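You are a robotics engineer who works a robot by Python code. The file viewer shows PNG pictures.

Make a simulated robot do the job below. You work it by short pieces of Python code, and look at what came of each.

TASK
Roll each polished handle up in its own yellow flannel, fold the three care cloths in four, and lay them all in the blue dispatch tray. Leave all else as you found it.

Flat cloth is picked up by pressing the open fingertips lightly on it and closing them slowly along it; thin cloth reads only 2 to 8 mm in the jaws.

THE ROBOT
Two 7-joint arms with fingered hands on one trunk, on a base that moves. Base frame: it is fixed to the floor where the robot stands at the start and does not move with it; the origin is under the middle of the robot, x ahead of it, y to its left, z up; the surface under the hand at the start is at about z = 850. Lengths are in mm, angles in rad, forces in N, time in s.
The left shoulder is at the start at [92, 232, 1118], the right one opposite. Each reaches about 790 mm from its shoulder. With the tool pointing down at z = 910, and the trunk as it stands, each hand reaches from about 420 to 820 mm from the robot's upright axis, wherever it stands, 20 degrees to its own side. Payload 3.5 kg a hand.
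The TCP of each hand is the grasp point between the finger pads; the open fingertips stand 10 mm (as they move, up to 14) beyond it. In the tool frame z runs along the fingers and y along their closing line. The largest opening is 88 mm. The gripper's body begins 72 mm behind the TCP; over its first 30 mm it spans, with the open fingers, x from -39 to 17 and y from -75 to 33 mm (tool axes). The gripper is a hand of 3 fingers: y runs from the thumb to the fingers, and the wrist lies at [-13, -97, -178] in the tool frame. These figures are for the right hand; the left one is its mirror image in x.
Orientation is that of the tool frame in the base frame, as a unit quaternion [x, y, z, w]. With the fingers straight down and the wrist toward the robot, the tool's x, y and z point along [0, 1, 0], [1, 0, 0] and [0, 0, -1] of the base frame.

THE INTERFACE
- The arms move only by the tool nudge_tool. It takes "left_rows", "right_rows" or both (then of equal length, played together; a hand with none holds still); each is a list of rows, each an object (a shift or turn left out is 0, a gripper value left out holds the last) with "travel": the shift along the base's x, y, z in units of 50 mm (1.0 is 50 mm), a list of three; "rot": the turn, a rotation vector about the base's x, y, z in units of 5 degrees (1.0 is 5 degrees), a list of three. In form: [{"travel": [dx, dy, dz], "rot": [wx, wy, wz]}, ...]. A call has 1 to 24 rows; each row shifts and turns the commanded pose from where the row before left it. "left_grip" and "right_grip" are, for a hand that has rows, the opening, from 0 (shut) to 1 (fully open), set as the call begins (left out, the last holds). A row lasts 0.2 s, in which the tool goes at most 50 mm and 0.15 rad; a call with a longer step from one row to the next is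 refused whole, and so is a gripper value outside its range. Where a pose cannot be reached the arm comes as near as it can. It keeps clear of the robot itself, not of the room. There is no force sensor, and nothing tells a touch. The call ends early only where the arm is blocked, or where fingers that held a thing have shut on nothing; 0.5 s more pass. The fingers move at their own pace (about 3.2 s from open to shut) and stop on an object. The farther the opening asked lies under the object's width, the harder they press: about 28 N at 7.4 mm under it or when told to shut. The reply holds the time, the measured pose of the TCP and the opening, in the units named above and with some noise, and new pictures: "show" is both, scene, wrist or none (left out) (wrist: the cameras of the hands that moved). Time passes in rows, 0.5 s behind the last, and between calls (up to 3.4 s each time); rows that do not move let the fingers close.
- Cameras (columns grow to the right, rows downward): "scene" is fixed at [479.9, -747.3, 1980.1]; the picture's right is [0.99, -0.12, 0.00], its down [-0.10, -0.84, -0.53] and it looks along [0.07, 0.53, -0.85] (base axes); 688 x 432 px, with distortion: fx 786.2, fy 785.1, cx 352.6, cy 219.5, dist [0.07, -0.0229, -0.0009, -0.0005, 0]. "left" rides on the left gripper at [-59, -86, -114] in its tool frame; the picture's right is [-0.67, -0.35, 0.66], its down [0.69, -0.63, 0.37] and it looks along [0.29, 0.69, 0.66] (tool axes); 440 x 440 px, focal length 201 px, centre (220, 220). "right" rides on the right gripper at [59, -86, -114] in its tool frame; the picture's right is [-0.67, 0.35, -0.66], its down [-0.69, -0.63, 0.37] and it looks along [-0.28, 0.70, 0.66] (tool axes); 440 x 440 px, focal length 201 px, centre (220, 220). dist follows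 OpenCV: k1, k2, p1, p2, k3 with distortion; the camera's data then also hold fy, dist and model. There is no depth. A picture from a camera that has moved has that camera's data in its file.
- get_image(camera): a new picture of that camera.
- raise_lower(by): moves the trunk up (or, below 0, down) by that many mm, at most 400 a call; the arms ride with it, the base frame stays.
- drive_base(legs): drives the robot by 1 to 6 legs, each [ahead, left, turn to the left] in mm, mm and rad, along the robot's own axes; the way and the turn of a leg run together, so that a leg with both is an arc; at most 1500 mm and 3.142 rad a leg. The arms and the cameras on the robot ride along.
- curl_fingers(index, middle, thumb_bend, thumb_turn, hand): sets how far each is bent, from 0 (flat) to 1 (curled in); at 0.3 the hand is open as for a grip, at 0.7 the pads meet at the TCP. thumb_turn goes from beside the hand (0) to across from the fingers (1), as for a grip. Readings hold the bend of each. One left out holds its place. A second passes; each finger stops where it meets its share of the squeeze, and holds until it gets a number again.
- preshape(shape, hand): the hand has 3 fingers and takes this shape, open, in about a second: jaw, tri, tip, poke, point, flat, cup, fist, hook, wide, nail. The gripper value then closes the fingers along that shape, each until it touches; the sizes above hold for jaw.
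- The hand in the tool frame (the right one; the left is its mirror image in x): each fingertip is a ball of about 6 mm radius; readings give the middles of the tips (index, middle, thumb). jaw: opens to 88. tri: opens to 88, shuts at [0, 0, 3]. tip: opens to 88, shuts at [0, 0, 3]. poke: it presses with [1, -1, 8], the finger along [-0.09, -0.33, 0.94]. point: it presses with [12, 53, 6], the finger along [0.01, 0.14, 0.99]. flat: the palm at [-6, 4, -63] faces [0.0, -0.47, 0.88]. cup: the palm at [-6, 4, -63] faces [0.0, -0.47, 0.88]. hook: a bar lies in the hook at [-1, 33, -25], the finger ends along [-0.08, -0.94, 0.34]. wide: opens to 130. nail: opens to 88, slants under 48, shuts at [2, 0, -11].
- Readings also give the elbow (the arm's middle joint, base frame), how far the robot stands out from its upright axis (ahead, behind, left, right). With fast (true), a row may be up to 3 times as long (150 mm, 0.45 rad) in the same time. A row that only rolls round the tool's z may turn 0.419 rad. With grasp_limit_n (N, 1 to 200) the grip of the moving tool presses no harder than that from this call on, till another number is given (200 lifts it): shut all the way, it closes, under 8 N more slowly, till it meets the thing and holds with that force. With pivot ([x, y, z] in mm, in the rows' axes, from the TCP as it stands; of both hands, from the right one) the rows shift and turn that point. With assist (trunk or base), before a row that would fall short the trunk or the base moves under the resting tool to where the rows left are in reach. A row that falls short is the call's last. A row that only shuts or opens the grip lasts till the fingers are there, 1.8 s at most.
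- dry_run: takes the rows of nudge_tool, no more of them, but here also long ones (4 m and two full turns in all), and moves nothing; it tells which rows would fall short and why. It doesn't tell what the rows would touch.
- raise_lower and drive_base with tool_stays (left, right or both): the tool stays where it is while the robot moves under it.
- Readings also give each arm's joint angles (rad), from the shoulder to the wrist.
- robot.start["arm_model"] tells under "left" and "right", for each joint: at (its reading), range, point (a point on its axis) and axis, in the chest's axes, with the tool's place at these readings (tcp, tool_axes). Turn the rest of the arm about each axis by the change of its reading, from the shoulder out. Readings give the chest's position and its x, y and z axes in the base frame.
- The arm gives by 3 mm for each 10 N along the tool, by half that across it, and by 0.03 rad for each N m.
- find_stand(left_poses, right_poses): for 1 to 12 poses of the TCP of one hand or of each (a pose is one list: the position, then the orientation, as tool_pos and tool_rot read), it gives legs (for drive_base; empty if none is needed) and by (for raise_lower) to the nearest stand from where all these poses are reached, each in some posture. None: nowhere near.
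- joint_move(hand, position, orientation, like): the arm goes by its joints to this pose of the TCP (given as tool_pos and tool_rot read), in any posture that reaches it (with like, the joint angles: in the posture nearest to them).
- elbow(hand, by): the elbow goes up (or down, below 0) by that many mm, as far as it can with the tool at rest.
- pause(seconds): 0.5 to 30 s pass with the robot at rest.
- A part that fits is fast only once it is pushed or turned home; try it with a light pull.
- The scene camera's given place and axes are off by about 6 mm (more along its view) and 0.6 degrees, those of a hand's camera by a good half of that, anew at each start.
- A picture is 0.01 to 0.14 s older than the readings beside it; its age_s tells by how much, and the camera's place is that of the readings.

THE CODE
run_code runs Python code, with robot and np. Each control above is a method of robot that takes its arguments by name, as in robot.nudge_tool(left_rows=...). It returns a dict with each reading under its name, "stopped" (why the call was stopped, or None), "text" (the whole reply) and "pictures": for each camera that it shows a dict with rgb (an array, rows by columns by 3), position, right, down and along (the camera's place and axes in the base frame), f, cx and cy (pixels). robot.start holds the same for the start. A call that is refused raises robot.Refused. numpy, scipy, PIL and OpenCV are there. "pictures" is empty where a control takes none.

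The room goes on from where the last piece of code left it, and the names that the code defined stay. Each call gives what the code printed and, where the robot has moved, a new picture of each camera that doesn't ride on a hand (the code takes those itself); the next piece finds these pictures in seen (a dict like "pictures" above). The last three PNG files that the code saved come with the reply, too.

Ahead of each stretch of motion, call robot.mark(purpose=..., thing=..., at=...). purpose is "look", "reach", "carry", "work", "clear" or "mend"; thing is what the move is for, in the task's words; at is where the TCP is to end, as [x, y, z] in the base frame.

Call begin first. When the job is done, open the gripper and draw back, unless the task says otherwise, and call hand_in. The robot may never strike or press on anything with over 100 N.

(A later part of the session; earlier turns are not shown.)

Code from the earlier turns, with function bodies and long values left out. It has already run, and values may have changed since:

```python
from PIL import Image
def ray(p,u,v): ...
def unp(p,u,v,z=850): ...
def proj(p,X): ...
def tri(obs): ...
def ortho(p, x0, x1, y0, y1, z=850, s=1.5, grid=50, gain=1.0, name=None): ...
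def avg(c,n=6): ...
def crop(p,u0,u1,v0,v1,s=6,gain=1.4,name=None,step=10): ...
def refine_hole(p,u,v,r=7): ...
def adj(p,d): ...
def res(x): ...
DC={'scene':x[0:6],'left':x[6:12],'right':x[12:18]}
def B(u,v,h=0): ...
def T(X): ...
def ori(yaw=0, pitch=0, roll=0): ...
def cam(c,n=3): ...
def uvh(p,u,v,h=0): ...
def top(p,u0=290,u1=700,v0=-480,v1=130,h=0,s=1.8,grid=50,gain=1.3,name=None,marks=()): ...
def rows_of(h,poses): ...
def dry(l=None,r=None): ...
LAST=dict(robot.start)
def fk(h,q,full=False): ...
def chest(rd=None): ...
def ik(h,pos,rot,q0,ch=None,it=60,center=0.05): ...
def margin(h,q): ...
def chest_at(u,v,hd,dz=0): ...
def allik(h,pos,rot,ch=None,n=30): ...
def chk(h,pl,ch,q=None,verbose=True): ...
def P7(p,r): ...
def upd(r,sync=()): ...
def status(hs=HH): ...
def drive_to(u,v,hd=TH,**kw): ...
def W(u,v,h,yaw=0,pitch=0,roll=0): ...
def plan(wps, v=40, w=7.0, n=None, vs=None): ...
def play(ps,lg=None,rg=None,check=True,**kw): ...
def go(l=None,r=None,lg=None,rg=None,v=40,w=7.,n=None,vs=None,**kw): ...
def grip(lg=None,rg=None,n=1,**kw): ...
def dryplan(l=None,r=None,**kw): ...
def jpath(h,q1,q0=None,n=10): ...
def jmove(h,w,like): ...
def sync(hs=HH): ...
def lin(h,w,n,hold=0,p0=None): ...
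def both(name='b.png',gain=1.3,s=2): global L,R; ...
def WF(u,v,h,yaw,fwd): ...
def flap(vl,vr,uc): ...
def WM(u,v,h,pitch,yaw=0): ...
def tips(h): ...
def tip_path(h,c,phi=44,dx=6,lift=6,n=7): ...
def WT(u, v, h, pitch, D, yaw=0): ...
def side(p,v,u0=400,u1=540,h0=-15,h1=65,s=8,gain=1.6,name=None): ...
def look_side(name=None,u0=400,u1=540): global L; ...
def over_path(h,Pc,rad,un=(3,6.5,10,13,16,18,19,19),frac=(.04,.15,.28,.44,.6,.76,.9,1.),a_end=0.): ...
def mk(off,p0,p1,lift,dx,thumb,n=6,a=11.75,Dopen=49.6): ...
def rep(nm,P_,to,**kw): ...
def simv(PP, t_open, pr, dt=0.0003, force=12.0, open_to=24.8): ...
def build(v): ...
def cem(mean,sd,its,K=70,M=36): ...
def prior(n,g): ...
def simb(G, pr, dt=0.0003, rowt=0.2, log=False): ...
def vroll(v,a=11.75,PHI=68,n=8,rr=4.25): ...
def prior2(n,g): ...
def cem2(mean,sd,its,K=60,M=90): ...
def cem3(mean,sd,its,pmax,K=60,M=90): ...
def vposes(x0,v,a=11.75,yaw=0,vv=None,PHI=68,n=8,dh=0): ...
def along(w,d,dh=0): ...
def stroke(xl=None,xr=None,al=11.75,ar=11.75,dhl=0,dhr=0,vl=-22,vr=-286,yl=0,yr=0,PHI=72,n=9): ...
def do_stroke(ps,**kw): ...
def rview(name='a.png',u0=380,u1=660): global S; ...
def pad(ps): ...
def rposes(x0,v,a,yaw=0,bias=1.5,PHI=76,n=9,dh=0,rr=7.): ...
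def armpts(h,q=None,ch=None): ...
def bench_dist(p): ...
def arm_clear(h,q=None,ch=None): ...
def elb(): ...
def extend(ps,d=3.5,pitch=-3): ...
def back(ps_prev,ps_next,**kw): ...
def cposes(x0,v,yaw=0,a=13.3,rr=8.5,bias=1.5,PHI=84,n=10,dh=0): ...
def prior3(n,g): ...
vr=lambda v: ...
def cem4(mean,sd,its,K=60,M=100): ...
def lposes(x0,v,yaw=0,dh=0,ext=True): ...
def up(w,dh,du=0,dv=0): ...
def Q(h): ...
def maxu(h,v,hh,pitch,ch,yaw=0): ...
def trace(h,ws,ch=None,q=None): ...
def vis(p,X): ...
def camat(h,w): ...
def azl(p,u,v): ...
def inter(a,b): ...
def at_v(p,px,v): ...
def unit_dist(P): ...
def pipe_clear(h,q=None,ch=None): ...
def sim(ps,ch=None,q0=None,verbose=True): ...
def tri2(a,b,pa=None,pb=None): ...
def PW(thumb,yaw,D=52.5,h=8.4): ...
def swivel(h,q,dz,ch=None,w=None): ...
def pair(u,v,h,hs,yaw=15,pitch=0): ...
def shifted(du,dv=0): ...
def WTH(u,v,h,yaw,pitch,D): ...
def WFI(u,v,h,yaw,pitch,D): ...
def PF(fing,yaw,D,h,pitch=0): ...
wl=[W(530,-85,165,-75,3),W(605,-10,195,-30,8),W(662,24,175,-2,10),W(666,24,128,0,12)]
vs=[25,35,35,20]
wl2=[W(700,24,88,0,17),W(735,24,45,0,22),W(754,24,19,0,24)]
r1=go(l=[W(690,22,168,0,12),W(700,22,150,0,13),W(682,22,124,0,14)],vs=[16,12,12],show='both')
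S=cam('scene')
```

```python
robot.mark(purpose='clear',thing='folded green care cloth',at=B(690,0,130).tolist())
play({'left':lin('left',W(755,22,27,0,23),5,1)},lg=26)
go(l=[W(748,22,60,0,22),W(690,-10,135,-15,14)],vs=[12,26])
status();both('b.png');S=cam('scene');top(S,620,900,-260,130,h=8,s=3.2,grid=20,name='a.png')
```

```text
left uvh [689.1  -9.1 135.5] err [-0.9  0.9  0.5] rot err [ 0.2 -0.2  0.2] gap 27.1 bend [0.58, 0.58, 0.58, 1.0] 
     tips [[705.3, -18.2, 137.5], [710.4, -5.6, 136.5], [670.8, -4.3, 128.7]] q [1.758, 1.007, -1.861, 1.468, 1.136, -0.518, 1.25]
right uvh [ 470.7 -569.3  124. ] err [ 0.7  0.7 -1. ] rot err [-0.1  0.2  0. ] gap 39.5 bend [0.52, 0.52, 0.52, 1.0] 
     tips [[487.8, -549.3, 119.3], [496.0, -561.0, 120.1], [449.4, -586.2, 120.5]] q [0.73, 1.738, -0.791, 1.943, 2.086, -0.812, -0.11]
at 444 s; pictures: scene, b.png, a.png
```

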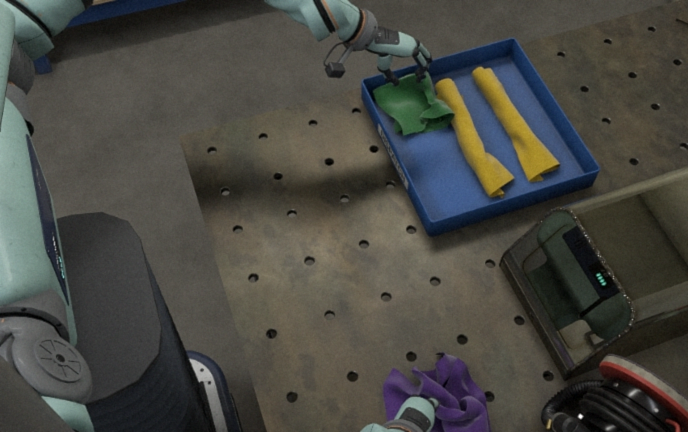

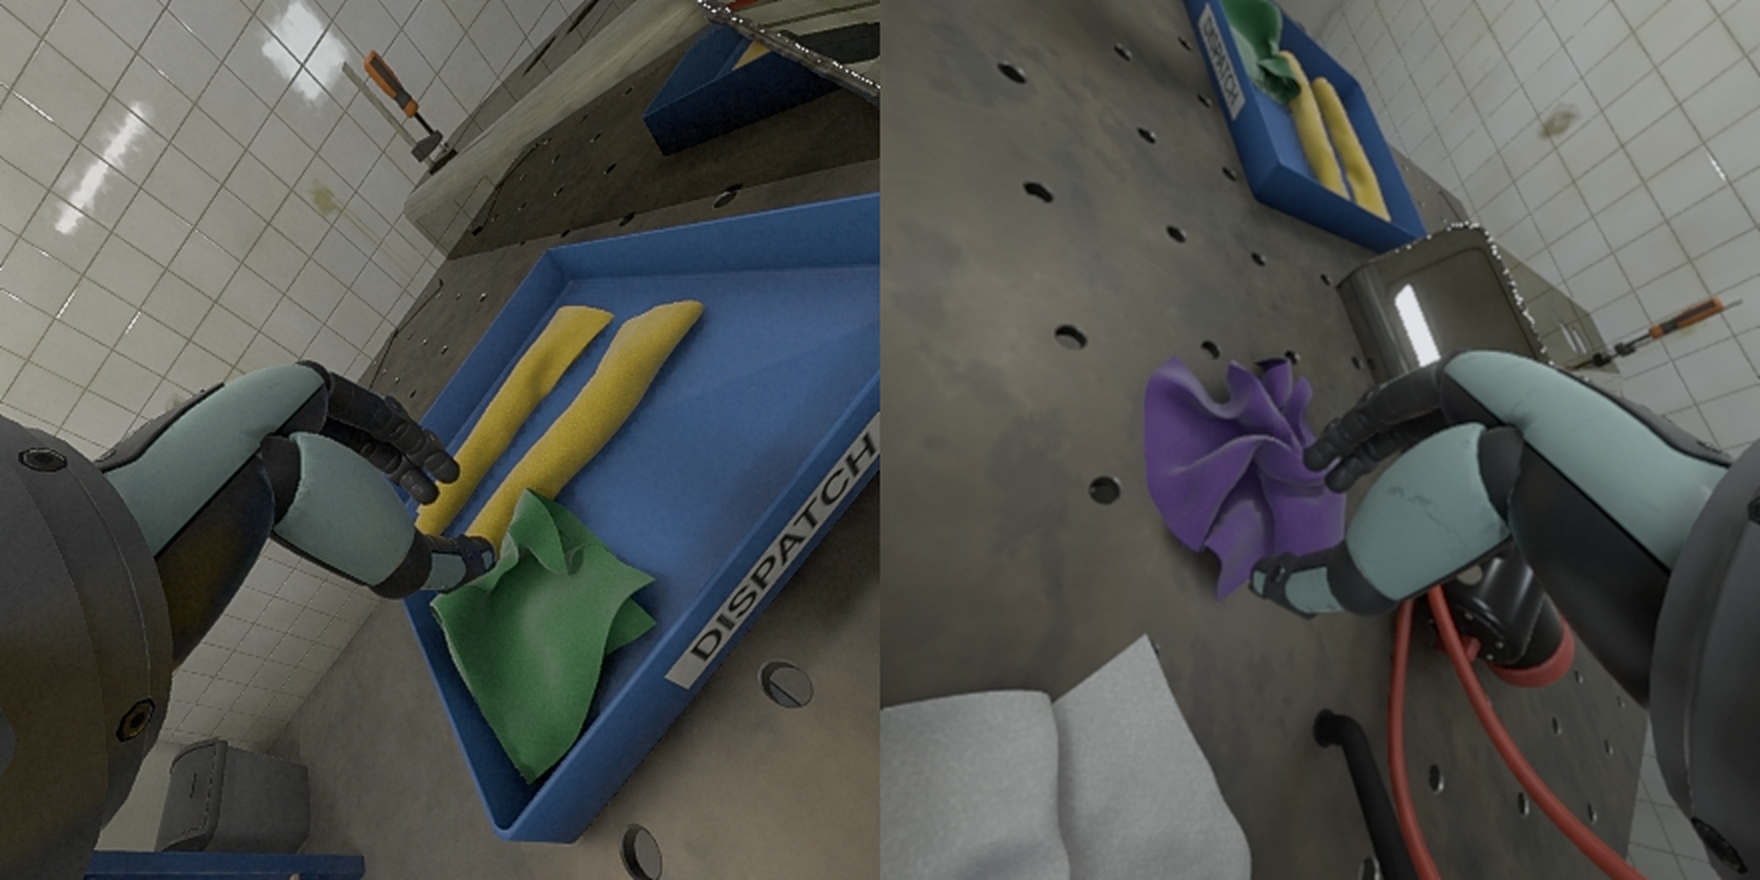

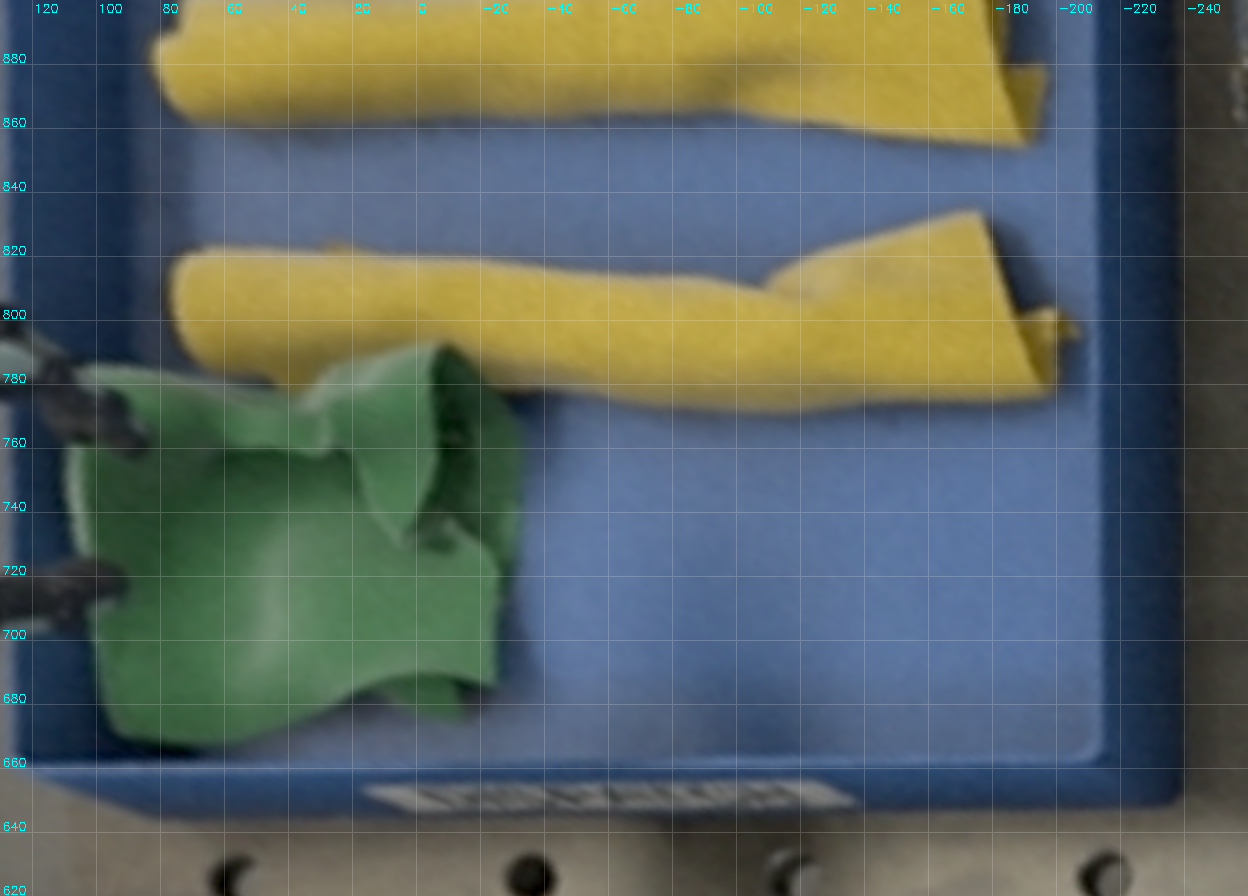

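```python
L=cam('left',8);S=cam('scene',8);R=cam('right',6)
im=np.hstack([crop(L,200,340,235,400,s=6,gain=1.6),crop(S,365,465,60,150,s=11,gain=1.6)[:990]]);Image.fromarray(im).save('a.png')
crop(R,160,230,0,70,s=12,gain=1.8,name='b.png')
```

```text
at 444 s; pictures: a.png, b.png
```

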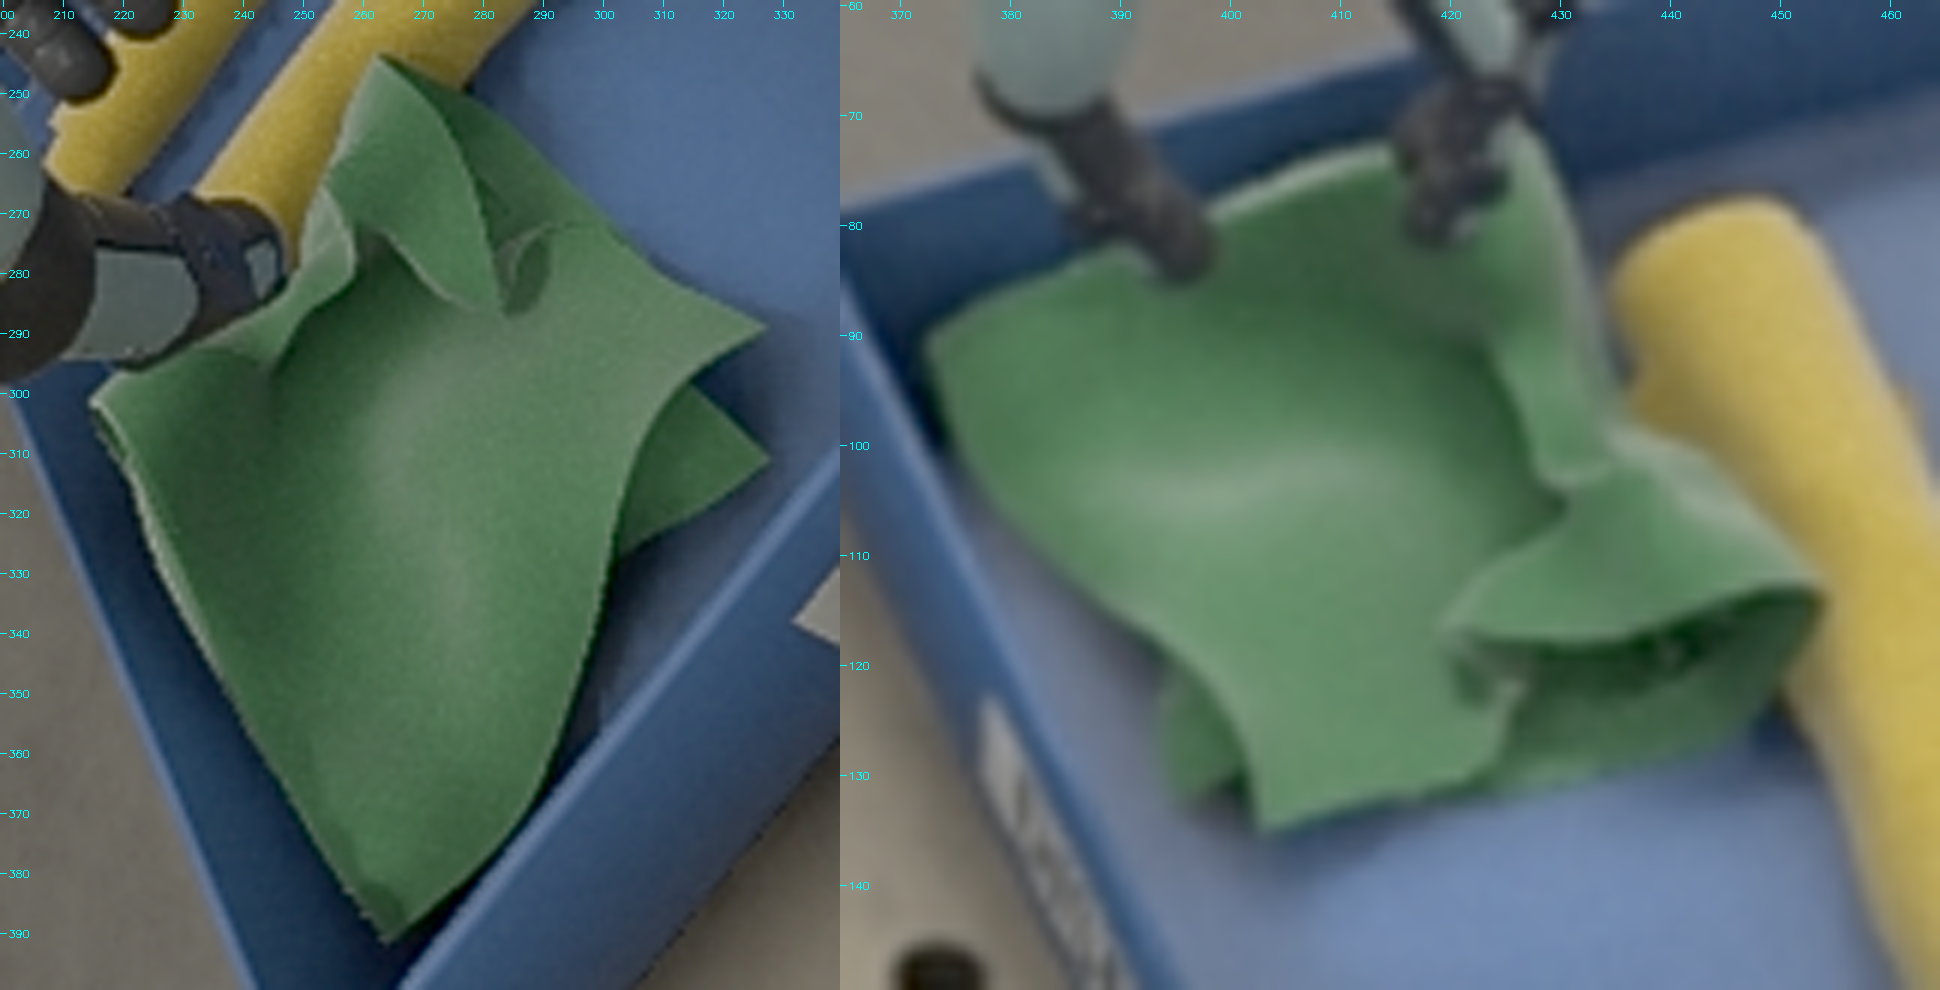

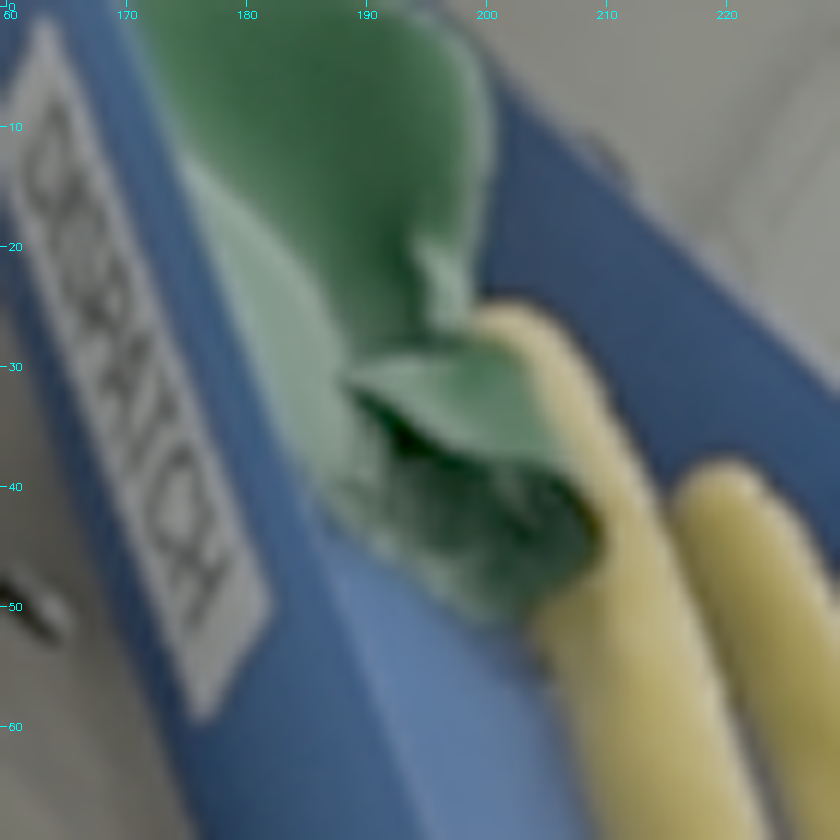

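```python
import inspect
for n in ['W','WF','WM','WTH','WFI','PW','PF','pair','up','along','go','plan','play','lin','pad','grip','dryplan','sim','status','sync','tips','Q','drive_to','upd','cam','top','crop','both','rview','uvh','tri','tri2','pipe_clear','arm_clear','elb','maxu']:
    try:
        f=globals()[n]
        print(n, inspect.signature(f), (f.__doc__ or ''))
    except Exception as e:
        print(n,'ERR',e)
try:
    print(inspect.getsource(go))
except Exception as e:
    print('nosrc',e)
status()
```

```text
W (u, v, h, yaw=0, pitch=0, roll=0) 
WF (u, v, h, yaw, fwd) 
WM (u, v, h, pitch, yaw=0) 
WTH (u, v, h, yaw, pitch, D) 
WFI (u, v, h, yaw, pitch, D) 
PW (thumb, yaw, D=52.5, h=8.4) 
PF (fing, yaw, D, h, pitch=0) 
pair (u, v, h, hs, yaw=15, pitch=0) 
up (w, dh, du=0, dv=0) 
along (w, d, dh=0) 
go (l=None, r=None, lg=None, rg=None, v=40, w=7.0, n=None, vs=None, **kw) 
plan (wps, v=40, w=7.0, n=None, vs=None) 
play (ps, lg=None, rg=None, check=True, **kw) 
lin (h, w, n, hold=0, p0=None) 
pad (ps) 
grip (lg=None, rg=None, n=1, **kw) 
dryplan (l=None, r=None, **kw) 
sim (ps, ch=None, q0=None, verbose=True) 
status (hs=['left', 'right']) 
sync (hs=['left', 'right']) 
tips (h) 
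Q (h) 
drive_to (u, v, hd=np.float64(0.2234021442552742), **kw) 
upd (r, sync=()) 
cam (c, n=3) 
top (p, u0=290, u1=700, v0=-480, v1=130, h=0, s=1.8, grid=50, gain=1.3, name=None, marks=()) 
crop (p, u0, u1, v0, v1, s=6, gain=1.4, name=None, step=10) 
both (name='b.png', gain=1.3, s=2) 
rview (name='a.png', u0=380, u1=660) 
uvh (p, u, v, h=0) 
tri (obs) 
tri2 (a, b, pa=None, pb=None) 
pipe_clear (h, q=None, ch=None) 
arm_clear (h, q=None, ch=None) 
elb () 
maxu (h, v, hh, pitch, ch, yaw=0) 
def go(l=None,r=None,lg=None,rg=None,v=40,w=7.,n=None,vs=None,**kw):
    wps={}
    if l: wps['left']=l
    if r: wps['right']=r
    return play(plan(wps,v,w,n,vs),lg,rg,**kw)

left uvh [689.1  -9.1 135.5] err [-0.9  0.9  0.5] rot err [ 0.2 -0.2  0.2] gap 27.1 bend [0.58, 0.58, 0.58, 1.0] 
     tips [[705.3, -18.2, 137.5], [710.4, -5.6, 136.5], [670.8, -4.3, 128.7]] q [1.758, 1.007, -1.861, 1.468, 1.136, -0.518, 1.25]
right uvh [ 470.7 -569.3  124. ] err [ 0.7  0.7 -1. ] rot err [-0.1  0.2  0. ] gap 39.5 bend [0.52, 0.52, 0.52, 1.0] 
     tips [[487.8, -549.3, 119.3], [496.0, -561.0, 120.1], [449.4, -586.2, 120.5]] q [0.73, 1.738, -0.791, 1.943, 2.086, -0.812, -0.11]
at 444 s; pictures: none, as the robot has not moved
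```

```python
from PIL import Image
ps_=cam('scene'); pl_=cam('left'); pr_=cam('right')
Image.fromarray(np.clip(ps_['rgb']*1.2,0,255).astype(np.uint8)).resize((1376,864),Image.LANCZOS).save('s.png')
both('b.png')
```

```text
at 444 s; pictures: s.png, b.png
```

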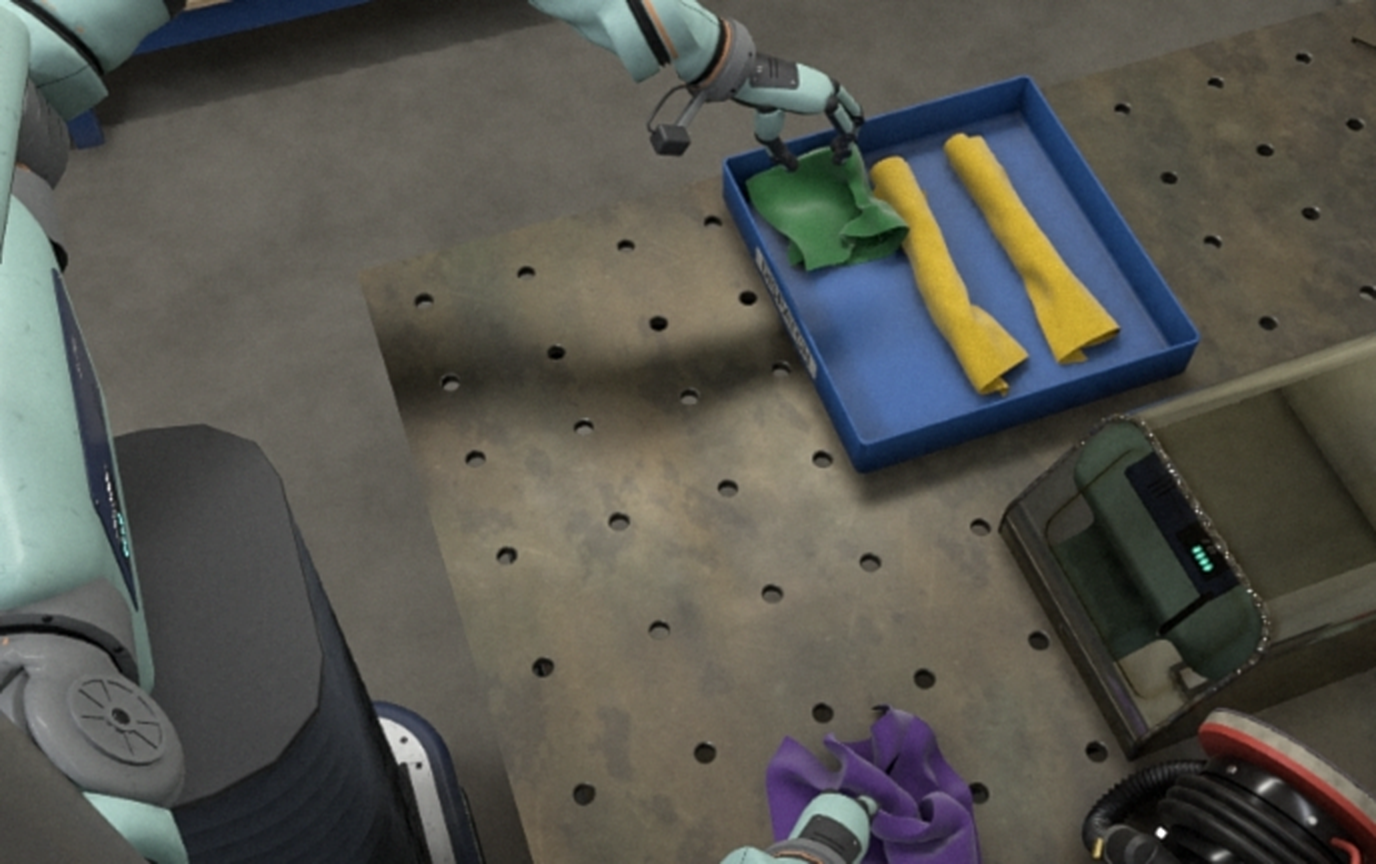

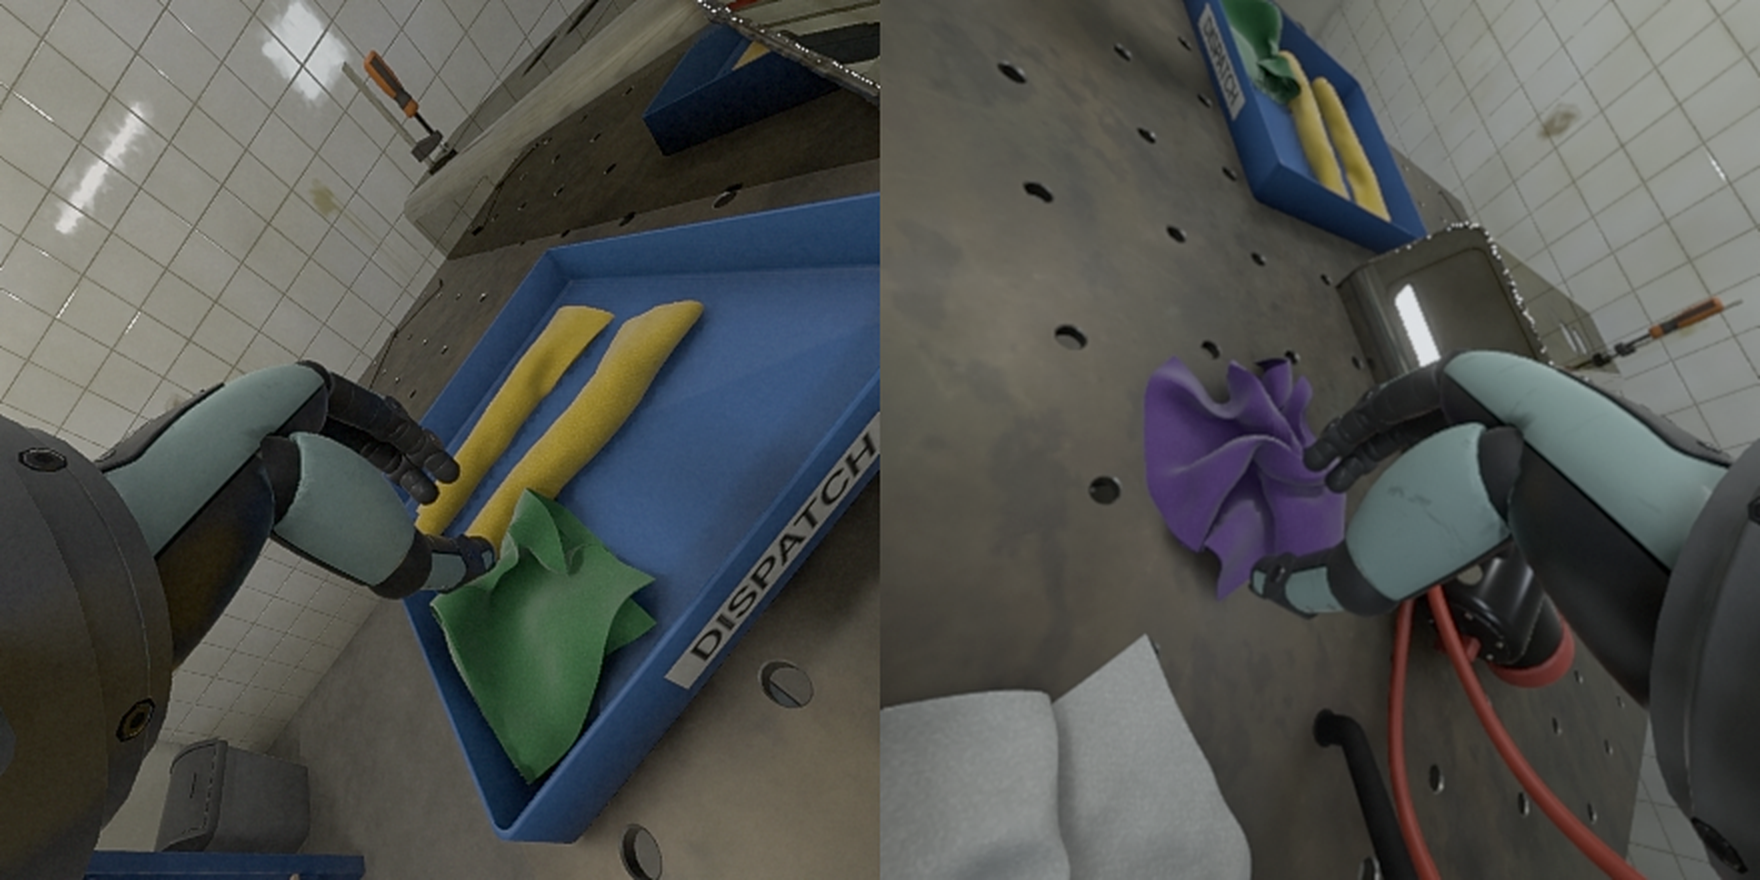

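```python
S=cam('scene',6);L=cam('left',6)
crop(S,360,470,60,150,s=11,name='a.png',gain=1.5)
crop(L,200,350,230,410,s=6,name='b.png',gain=1.6)
```

```text
at 444 s; pictures: a.png, b.png
```

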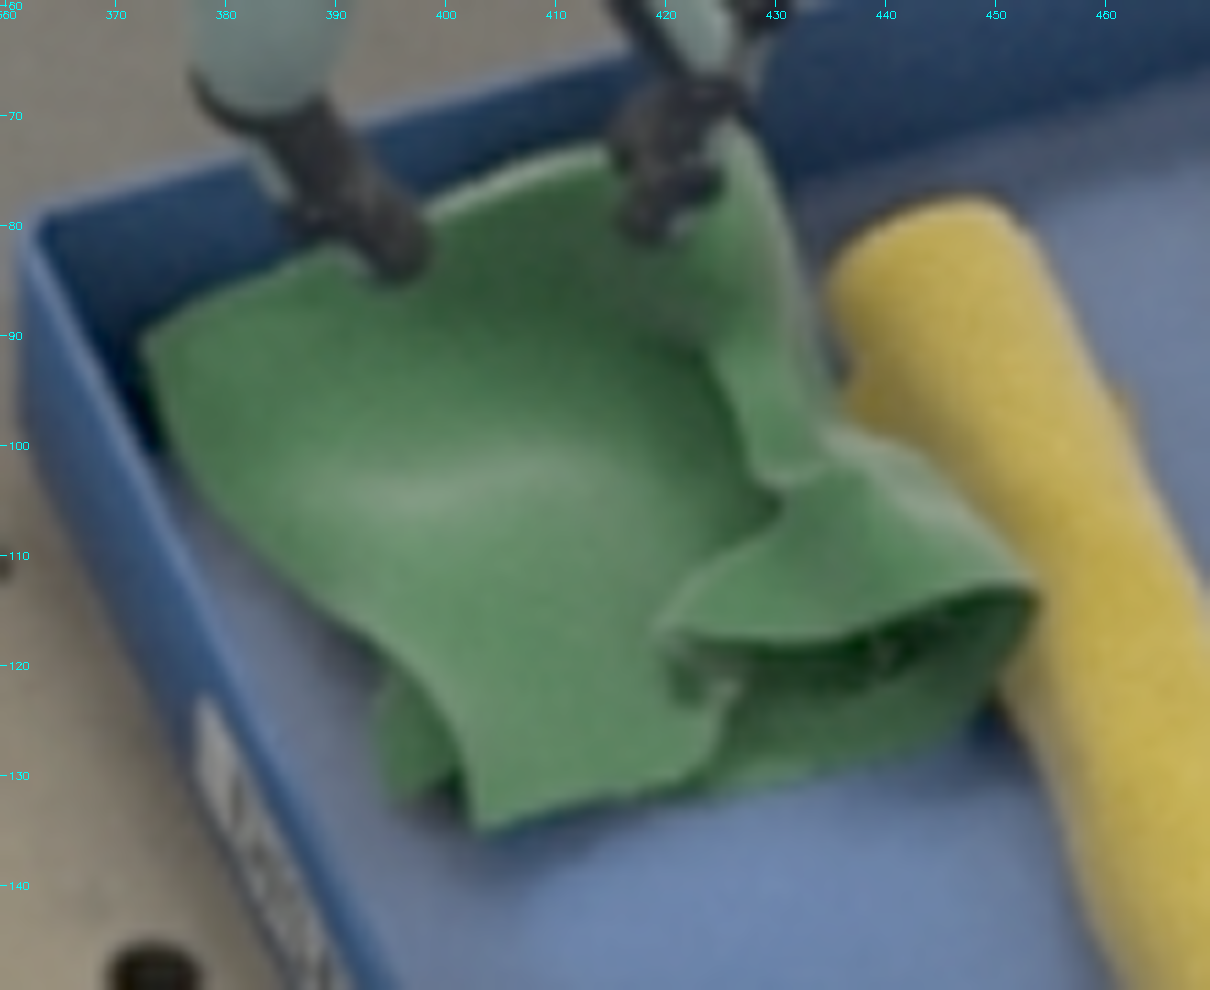

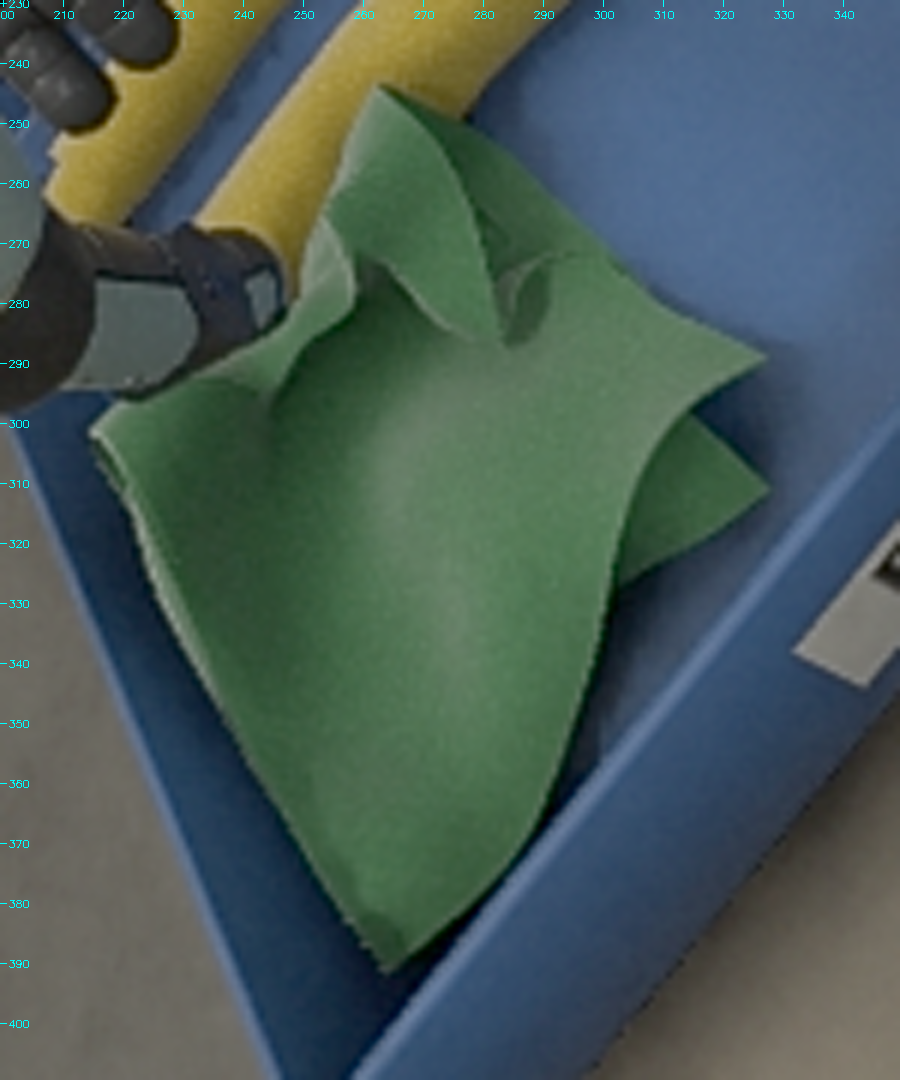

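```python
for n,a,b in [('nearleft',(372.5,90),(263.5,391)),('nearright top',(403,135),(327,289)),('nearright bot',(395,132.5),(327,311)),('farright',(453.5,114),(263,244)),('farleft',(426,70.5),(215,301)),('pleat',(419.5,116.5),(281,286)),('pinch',(430,103.5),(258,277))]:
    print(n,tri2(a,b,S,L))
print(DC)
print(LAST.keys())
```

```text
nearleft (array([665.5,  80.4,  23.8]), 0.6)
nearright top (array([682. , -32.6,  18.7]), 0.6)
nearright bot (array([674. , -15.3,   8.9]), 0.4)
farright (array([780.6, -27.9,  31.8]), 0.6)
farleft (array([765.7,  69.7,  50.7]), 0.6)
pleat (array([726.7,  -1.6,  17.1]), 0.4)
pinch (array([750.2,   8.9,  32. ]), 0.5)
{'scene': array([-0.73, -2.76,  3.42,  0.  , -0.  , -0.01]), 'left': array([-0.63,  1.99, -2.38,  0.  ,  0.  ,  0.  ]), 'right': array([ 1.39,  0.21,  3.51, -0.  ,  0.  ,  0.  ])}
dict_keys(['stopped', 'text', 'time_s', 'left_tool_pos', 'left_tool_rot', 'left_finger_gap', 'left_shape', 'left_bend', 'left_fingertips', 'left_joint angles', 'left_elbow', 'right_tool_pos', 'right_tool_rot', 'right_finger_gap', 'right_shape', 'right_bend', 'right_fingertips', 'right_joint angles', 'right_elbow', 'trunk travel left (down, up)', 'robot x, y, heading', 'stands out', 'chest position', 'chest axes', 'pictures', 'arm_model', "right joints allow a turn about the tool's z of", "left joints allow a turn about the tool's z of", 'taken', 'stopped in row 2 (left hand)', 'left hand out of reach, approached as far as the arm can', 'stopped (left hand)', 'every row is in reach', 'right fingertips at the last pose, as now bent (base frame)', 'stopped in leg 1'])
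at 444 s; pictures: none, as the robot has not moved
```

```python
for w in [W(725,-12,15,-10,0),W(735,-12,15,-10,0),W(735,-12,15,-10,5),W(725,60,15,0,0),W(735,60,15,0,3),WF(745,25,17,-90,25),WF(745,25,17,-70,25),W(730,25,15,-45,0),W(730,25,15,45,0)]:
    print(T(w[0]).round(),end=' ')
    sim(plan({'left':[up(w,50),w]}))
print(LAST['left_fingertips'])
```

```text
[725. -12.  15.] left 5 err 0 margin 0.64 bench 193 pipe 862 dq 0.35 q [ 1.52  0.6  -1.78  0.77  1.82 -0.62  0.59] elbow [378.  99. 300.]
[735. -12.  15.] left 5 err 0 margin 0.61 bench 193 pipe 860 dq 0.38 q [ 1.5   0.54 -1.73  0.64  1.89 -0.66  0.47] elbow [379.  84. 289.]
[735. -12.  15.] left 5 err 0 margin 0.66 bench 184 pipe 862 dq 0.29 q [ 1.51  0.61 -1.8   0.8   1.67 -0.5   0.68] elbow [377. 103. 298.]
[725.  60.  15.] left 6 err 0 margin 0.64 bench 193 pipe 873 dq 0.25 q [ 1.5   0.71 -1.8   0.8   1.75 -0.63  0.74] elbow [369. 130. 304.]
[735.  60.  15.] left 5 err 0 margin 0.64 bench 188 pipe 873 dq 0.27 q [ 1.5   0.69 -1.82  0.78  1.7  -0.56  0.76] elbow [370. 127. 300.]
[745.  25.  17.] left 16 err 223 margin 0.04 bench 208 pipe 866 dq 0.44 q [ 1.39  0.57 -1.34  0.39  2.82 -2.08 -0.63] elbow [373.  99. 271.]
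[745.  25.  17.] left 13 err 173 margin 0.02 bench 199 pipe 847 dq 0.66 q [ 1.42  0.41 -1.41  0.05  2.84 -1.93 -0.59] elbow [377.  52. 261.]
[730.  25.  15.] left 8 err 29 margin 0.35 bench 185 pipe 864 dq 0.59 q [ 1.35  0.54 -1.27  0.38  2.37 -1.03 -0.68] elbow [370.  95. 257.]
[730.  25.  15.] left 13 err 0 margin 0.24 bench 193 pipe 810 dq 0.19 q [ 1.49  0.29 -1.65  0.27  1.57 -1.21  1.65] elbow [378.   9. 265.]
[[-4.7, 17.9, 2.4], [8.8, 19.3, 3.9], [-0.1, -20.0, 2.0]]
at 444 s; pictures: none, as the robot has not moved
```

```python
w0=WTH(709,-13,12.3,-5,7,37)
w1=WTH(688,-14,12.3,-5,7,74)
print(T(w0[0]),T(w1[0]))
robot.mark(purpose='work',thing='green care cloth',at=[float(x) for x in w1[0]])
go(l=[up(w0,45,-3),w0],lg=24.5,vs=[40,16])
status(['left'])
play({'left':lin('left',w1,7,1)},lg=61.5)
status(['left'])
S=cam('scene',4);L=cam('left',4)
crop(S,360,470,60,150,s=11,name='a.png',gain=1.5)
Image.fromarray(np.clip(255*((L['rgb']/255.)**(1/1.5)),0,255).astype(np.uint8)).resize((880,880),Image.LANCZOS).save('b.png')
```

```text
[726.99 -14.57  17.04] [724.28 -17.17  19.29]
left uvh [726.1 -13.8  18. ] err [-0.9  0.8  1. ] rot err [ 0.1 -0.2 -0.2] gap 25.0 bend [0.59, 0.59, 0.58, 1.0] 
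     tips [[744.1, -20.5, 16.2], [745.1, -6.6, 16.7], [708.6, -12.1, 14.4]] q [1.583, 0.668, -1.92, 0.995, 1.311, -0.496, 1.201]
left uvh [723.6 -15.5  19.2] err [-0.6  1.7 -0.1] rot err [ 0.2 -0.1 -0.1] gap 21.1 bend [0.6, 0.62, 0.59, 1.0] 
     tips [[740.1, -22.0, 17.4], [739.4, -7.0, 17.7], [704.9, -14.7, 14.2]] q [1.59, 0.677, -1.92, 1.019, 1.297, -0.51, 1.225]
at 449 s; pictures: scene, a.png, b.png
```

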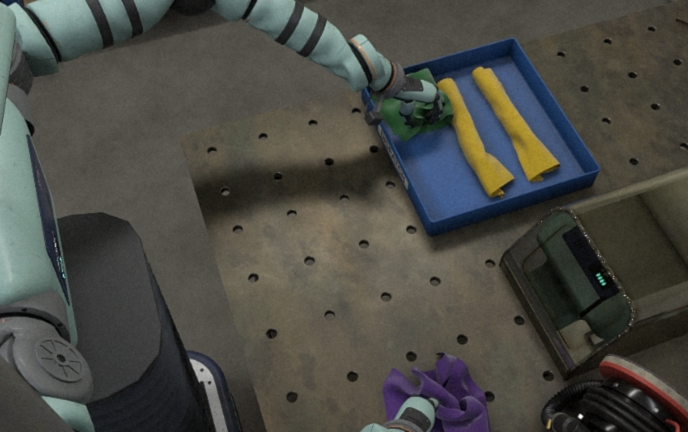

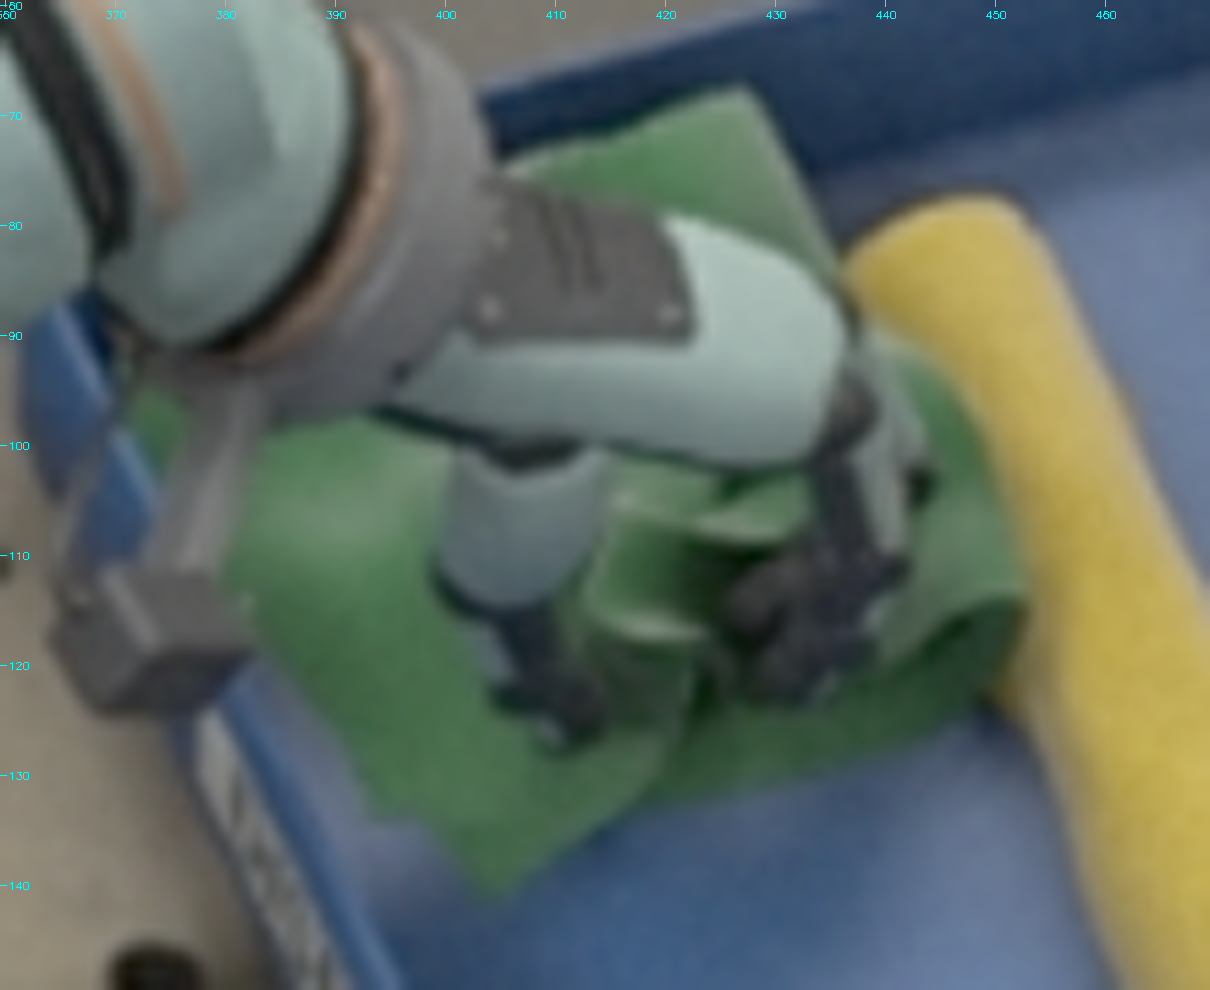

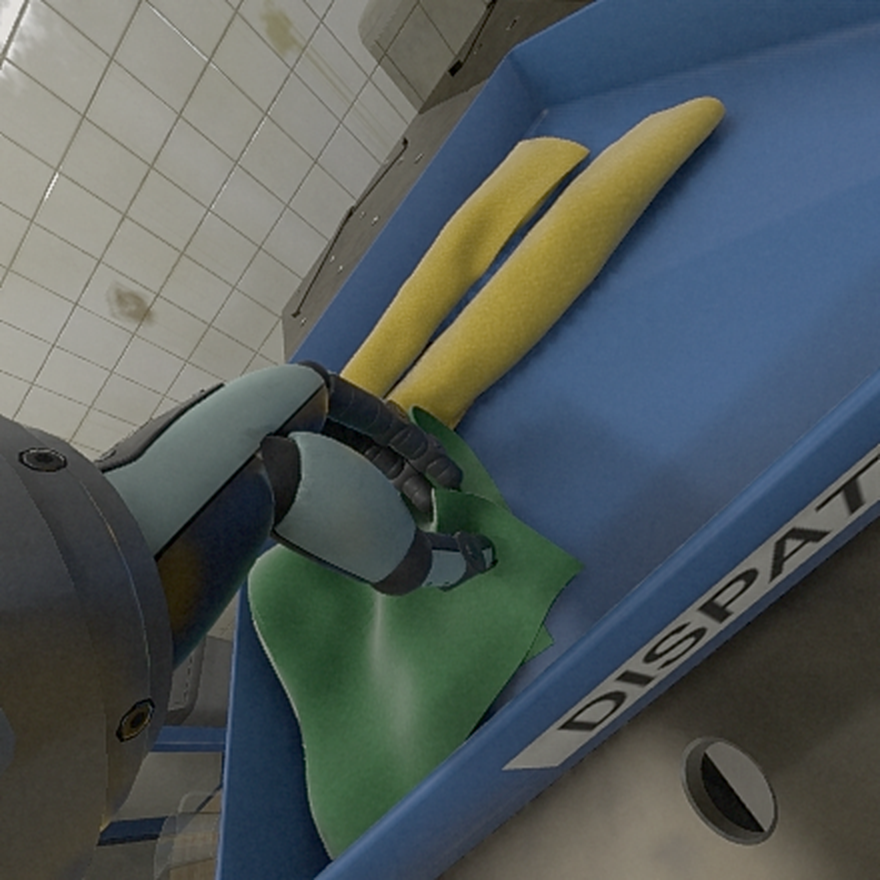

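```python
r=robot.get_image(camera='left')
print(r['text'])
L=cam('left',4)
crop(L,150,330,170,350,s=6,name='b.png',gain=1.7)
```

```text
taken
at 449 s; pictures: b.png
```

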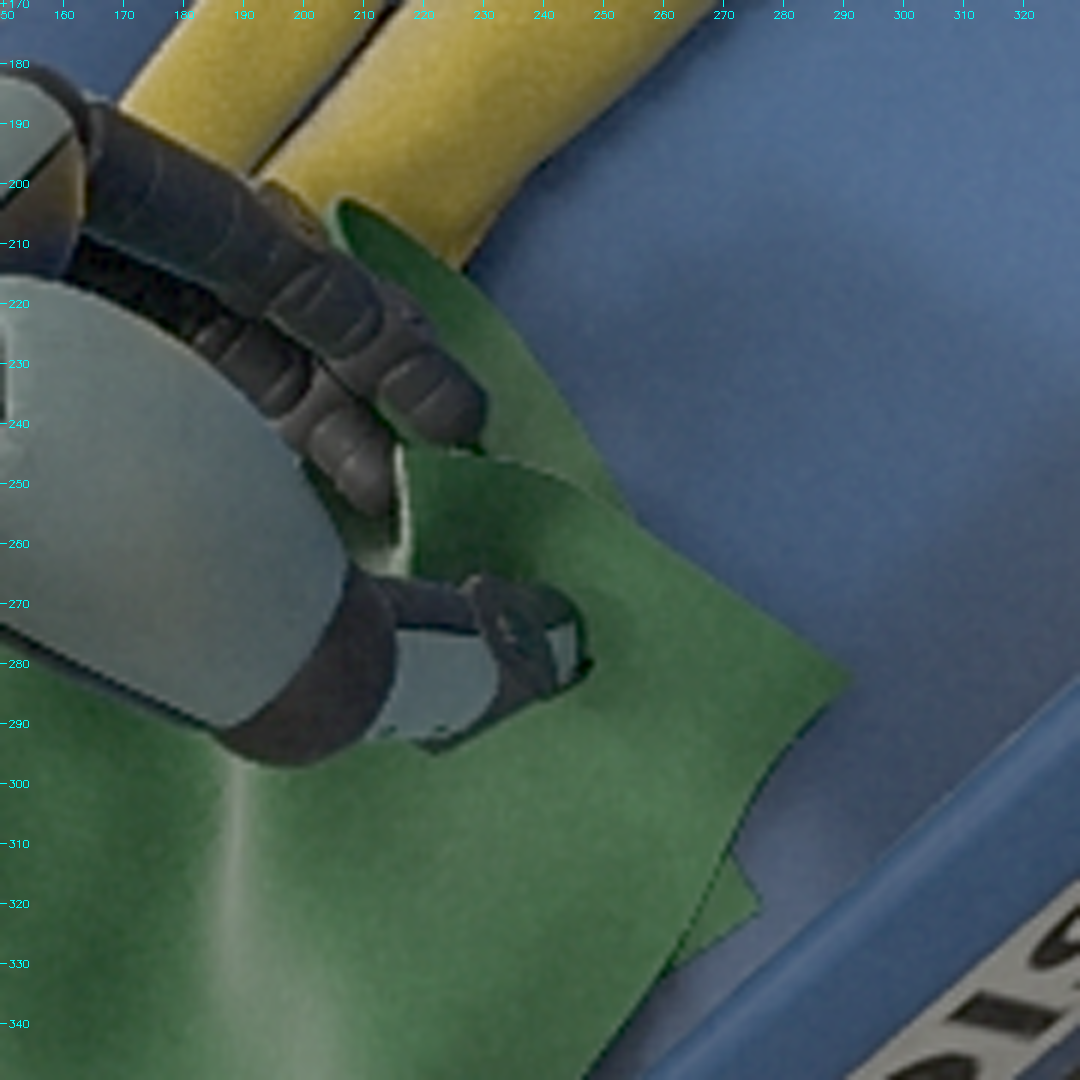

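```python
w2=WTH(689,-14,13.5,-5,6,74)
robot.mark(purpose='work',thing='green care cloth',at=[float(x) for x in w2[0]])
r=play({'left':lin('left',w2,2,5)},lg=61,grasp_limit_n=200)
print(r['text'][:400])
status(['left'])
S=cam('scene',4);L=cam('left',4)
crop(S,360,470,60,150,s=11,name='a.png',gain=1.5)
Image.fromarray(np.clip(255*((L['rgb']/255.)**(1/1.5)),0,255).astype(np.uint8)).resize((880,880),Image.LANCZOS).save('b.png')
```

```text
time_s: 450.8
left_tool_pos: [709.7, 144.9, 870.2]
left_tool_rot: [0.657, 0.752, 0.04, 0.034]
left_finger_gap: 61.8
left_shape: jaw
left_bend: [0.43, 0.43, 0.42, 0.99]
left_fingertips: [[-4.5, 35.7, 3.5], [8.4, 35.5, 3.0], [0.3, -36.5, 2.8]]
left_joint angles: [1.592, 0.668, -1.916, 0.997, 1.372, -0.518, 1.159]
left_elbow: [342.0, 194.0, 1174.0]
right_tool_pos: [585.2, -450.9, 974.6]
right_tool_ro
left uvh [724.2 -15.9  19.7] err [-1.2  1.3 -0.2] rot err [ 0.1 -0.  -0.1] gap 61.8 bend [0.43, 0.43, 0.42, 0.99] 
     tips [[759.5, -23.6, 20.0], [760.4, -10.7, 20.5], [688.3, -12.4, 13.1]] q [1.592, 0.668, -1.916, 0.997, 1.372, -0.518, 1.159]
at 451 s; pictures: scene, a.png, b.png
```

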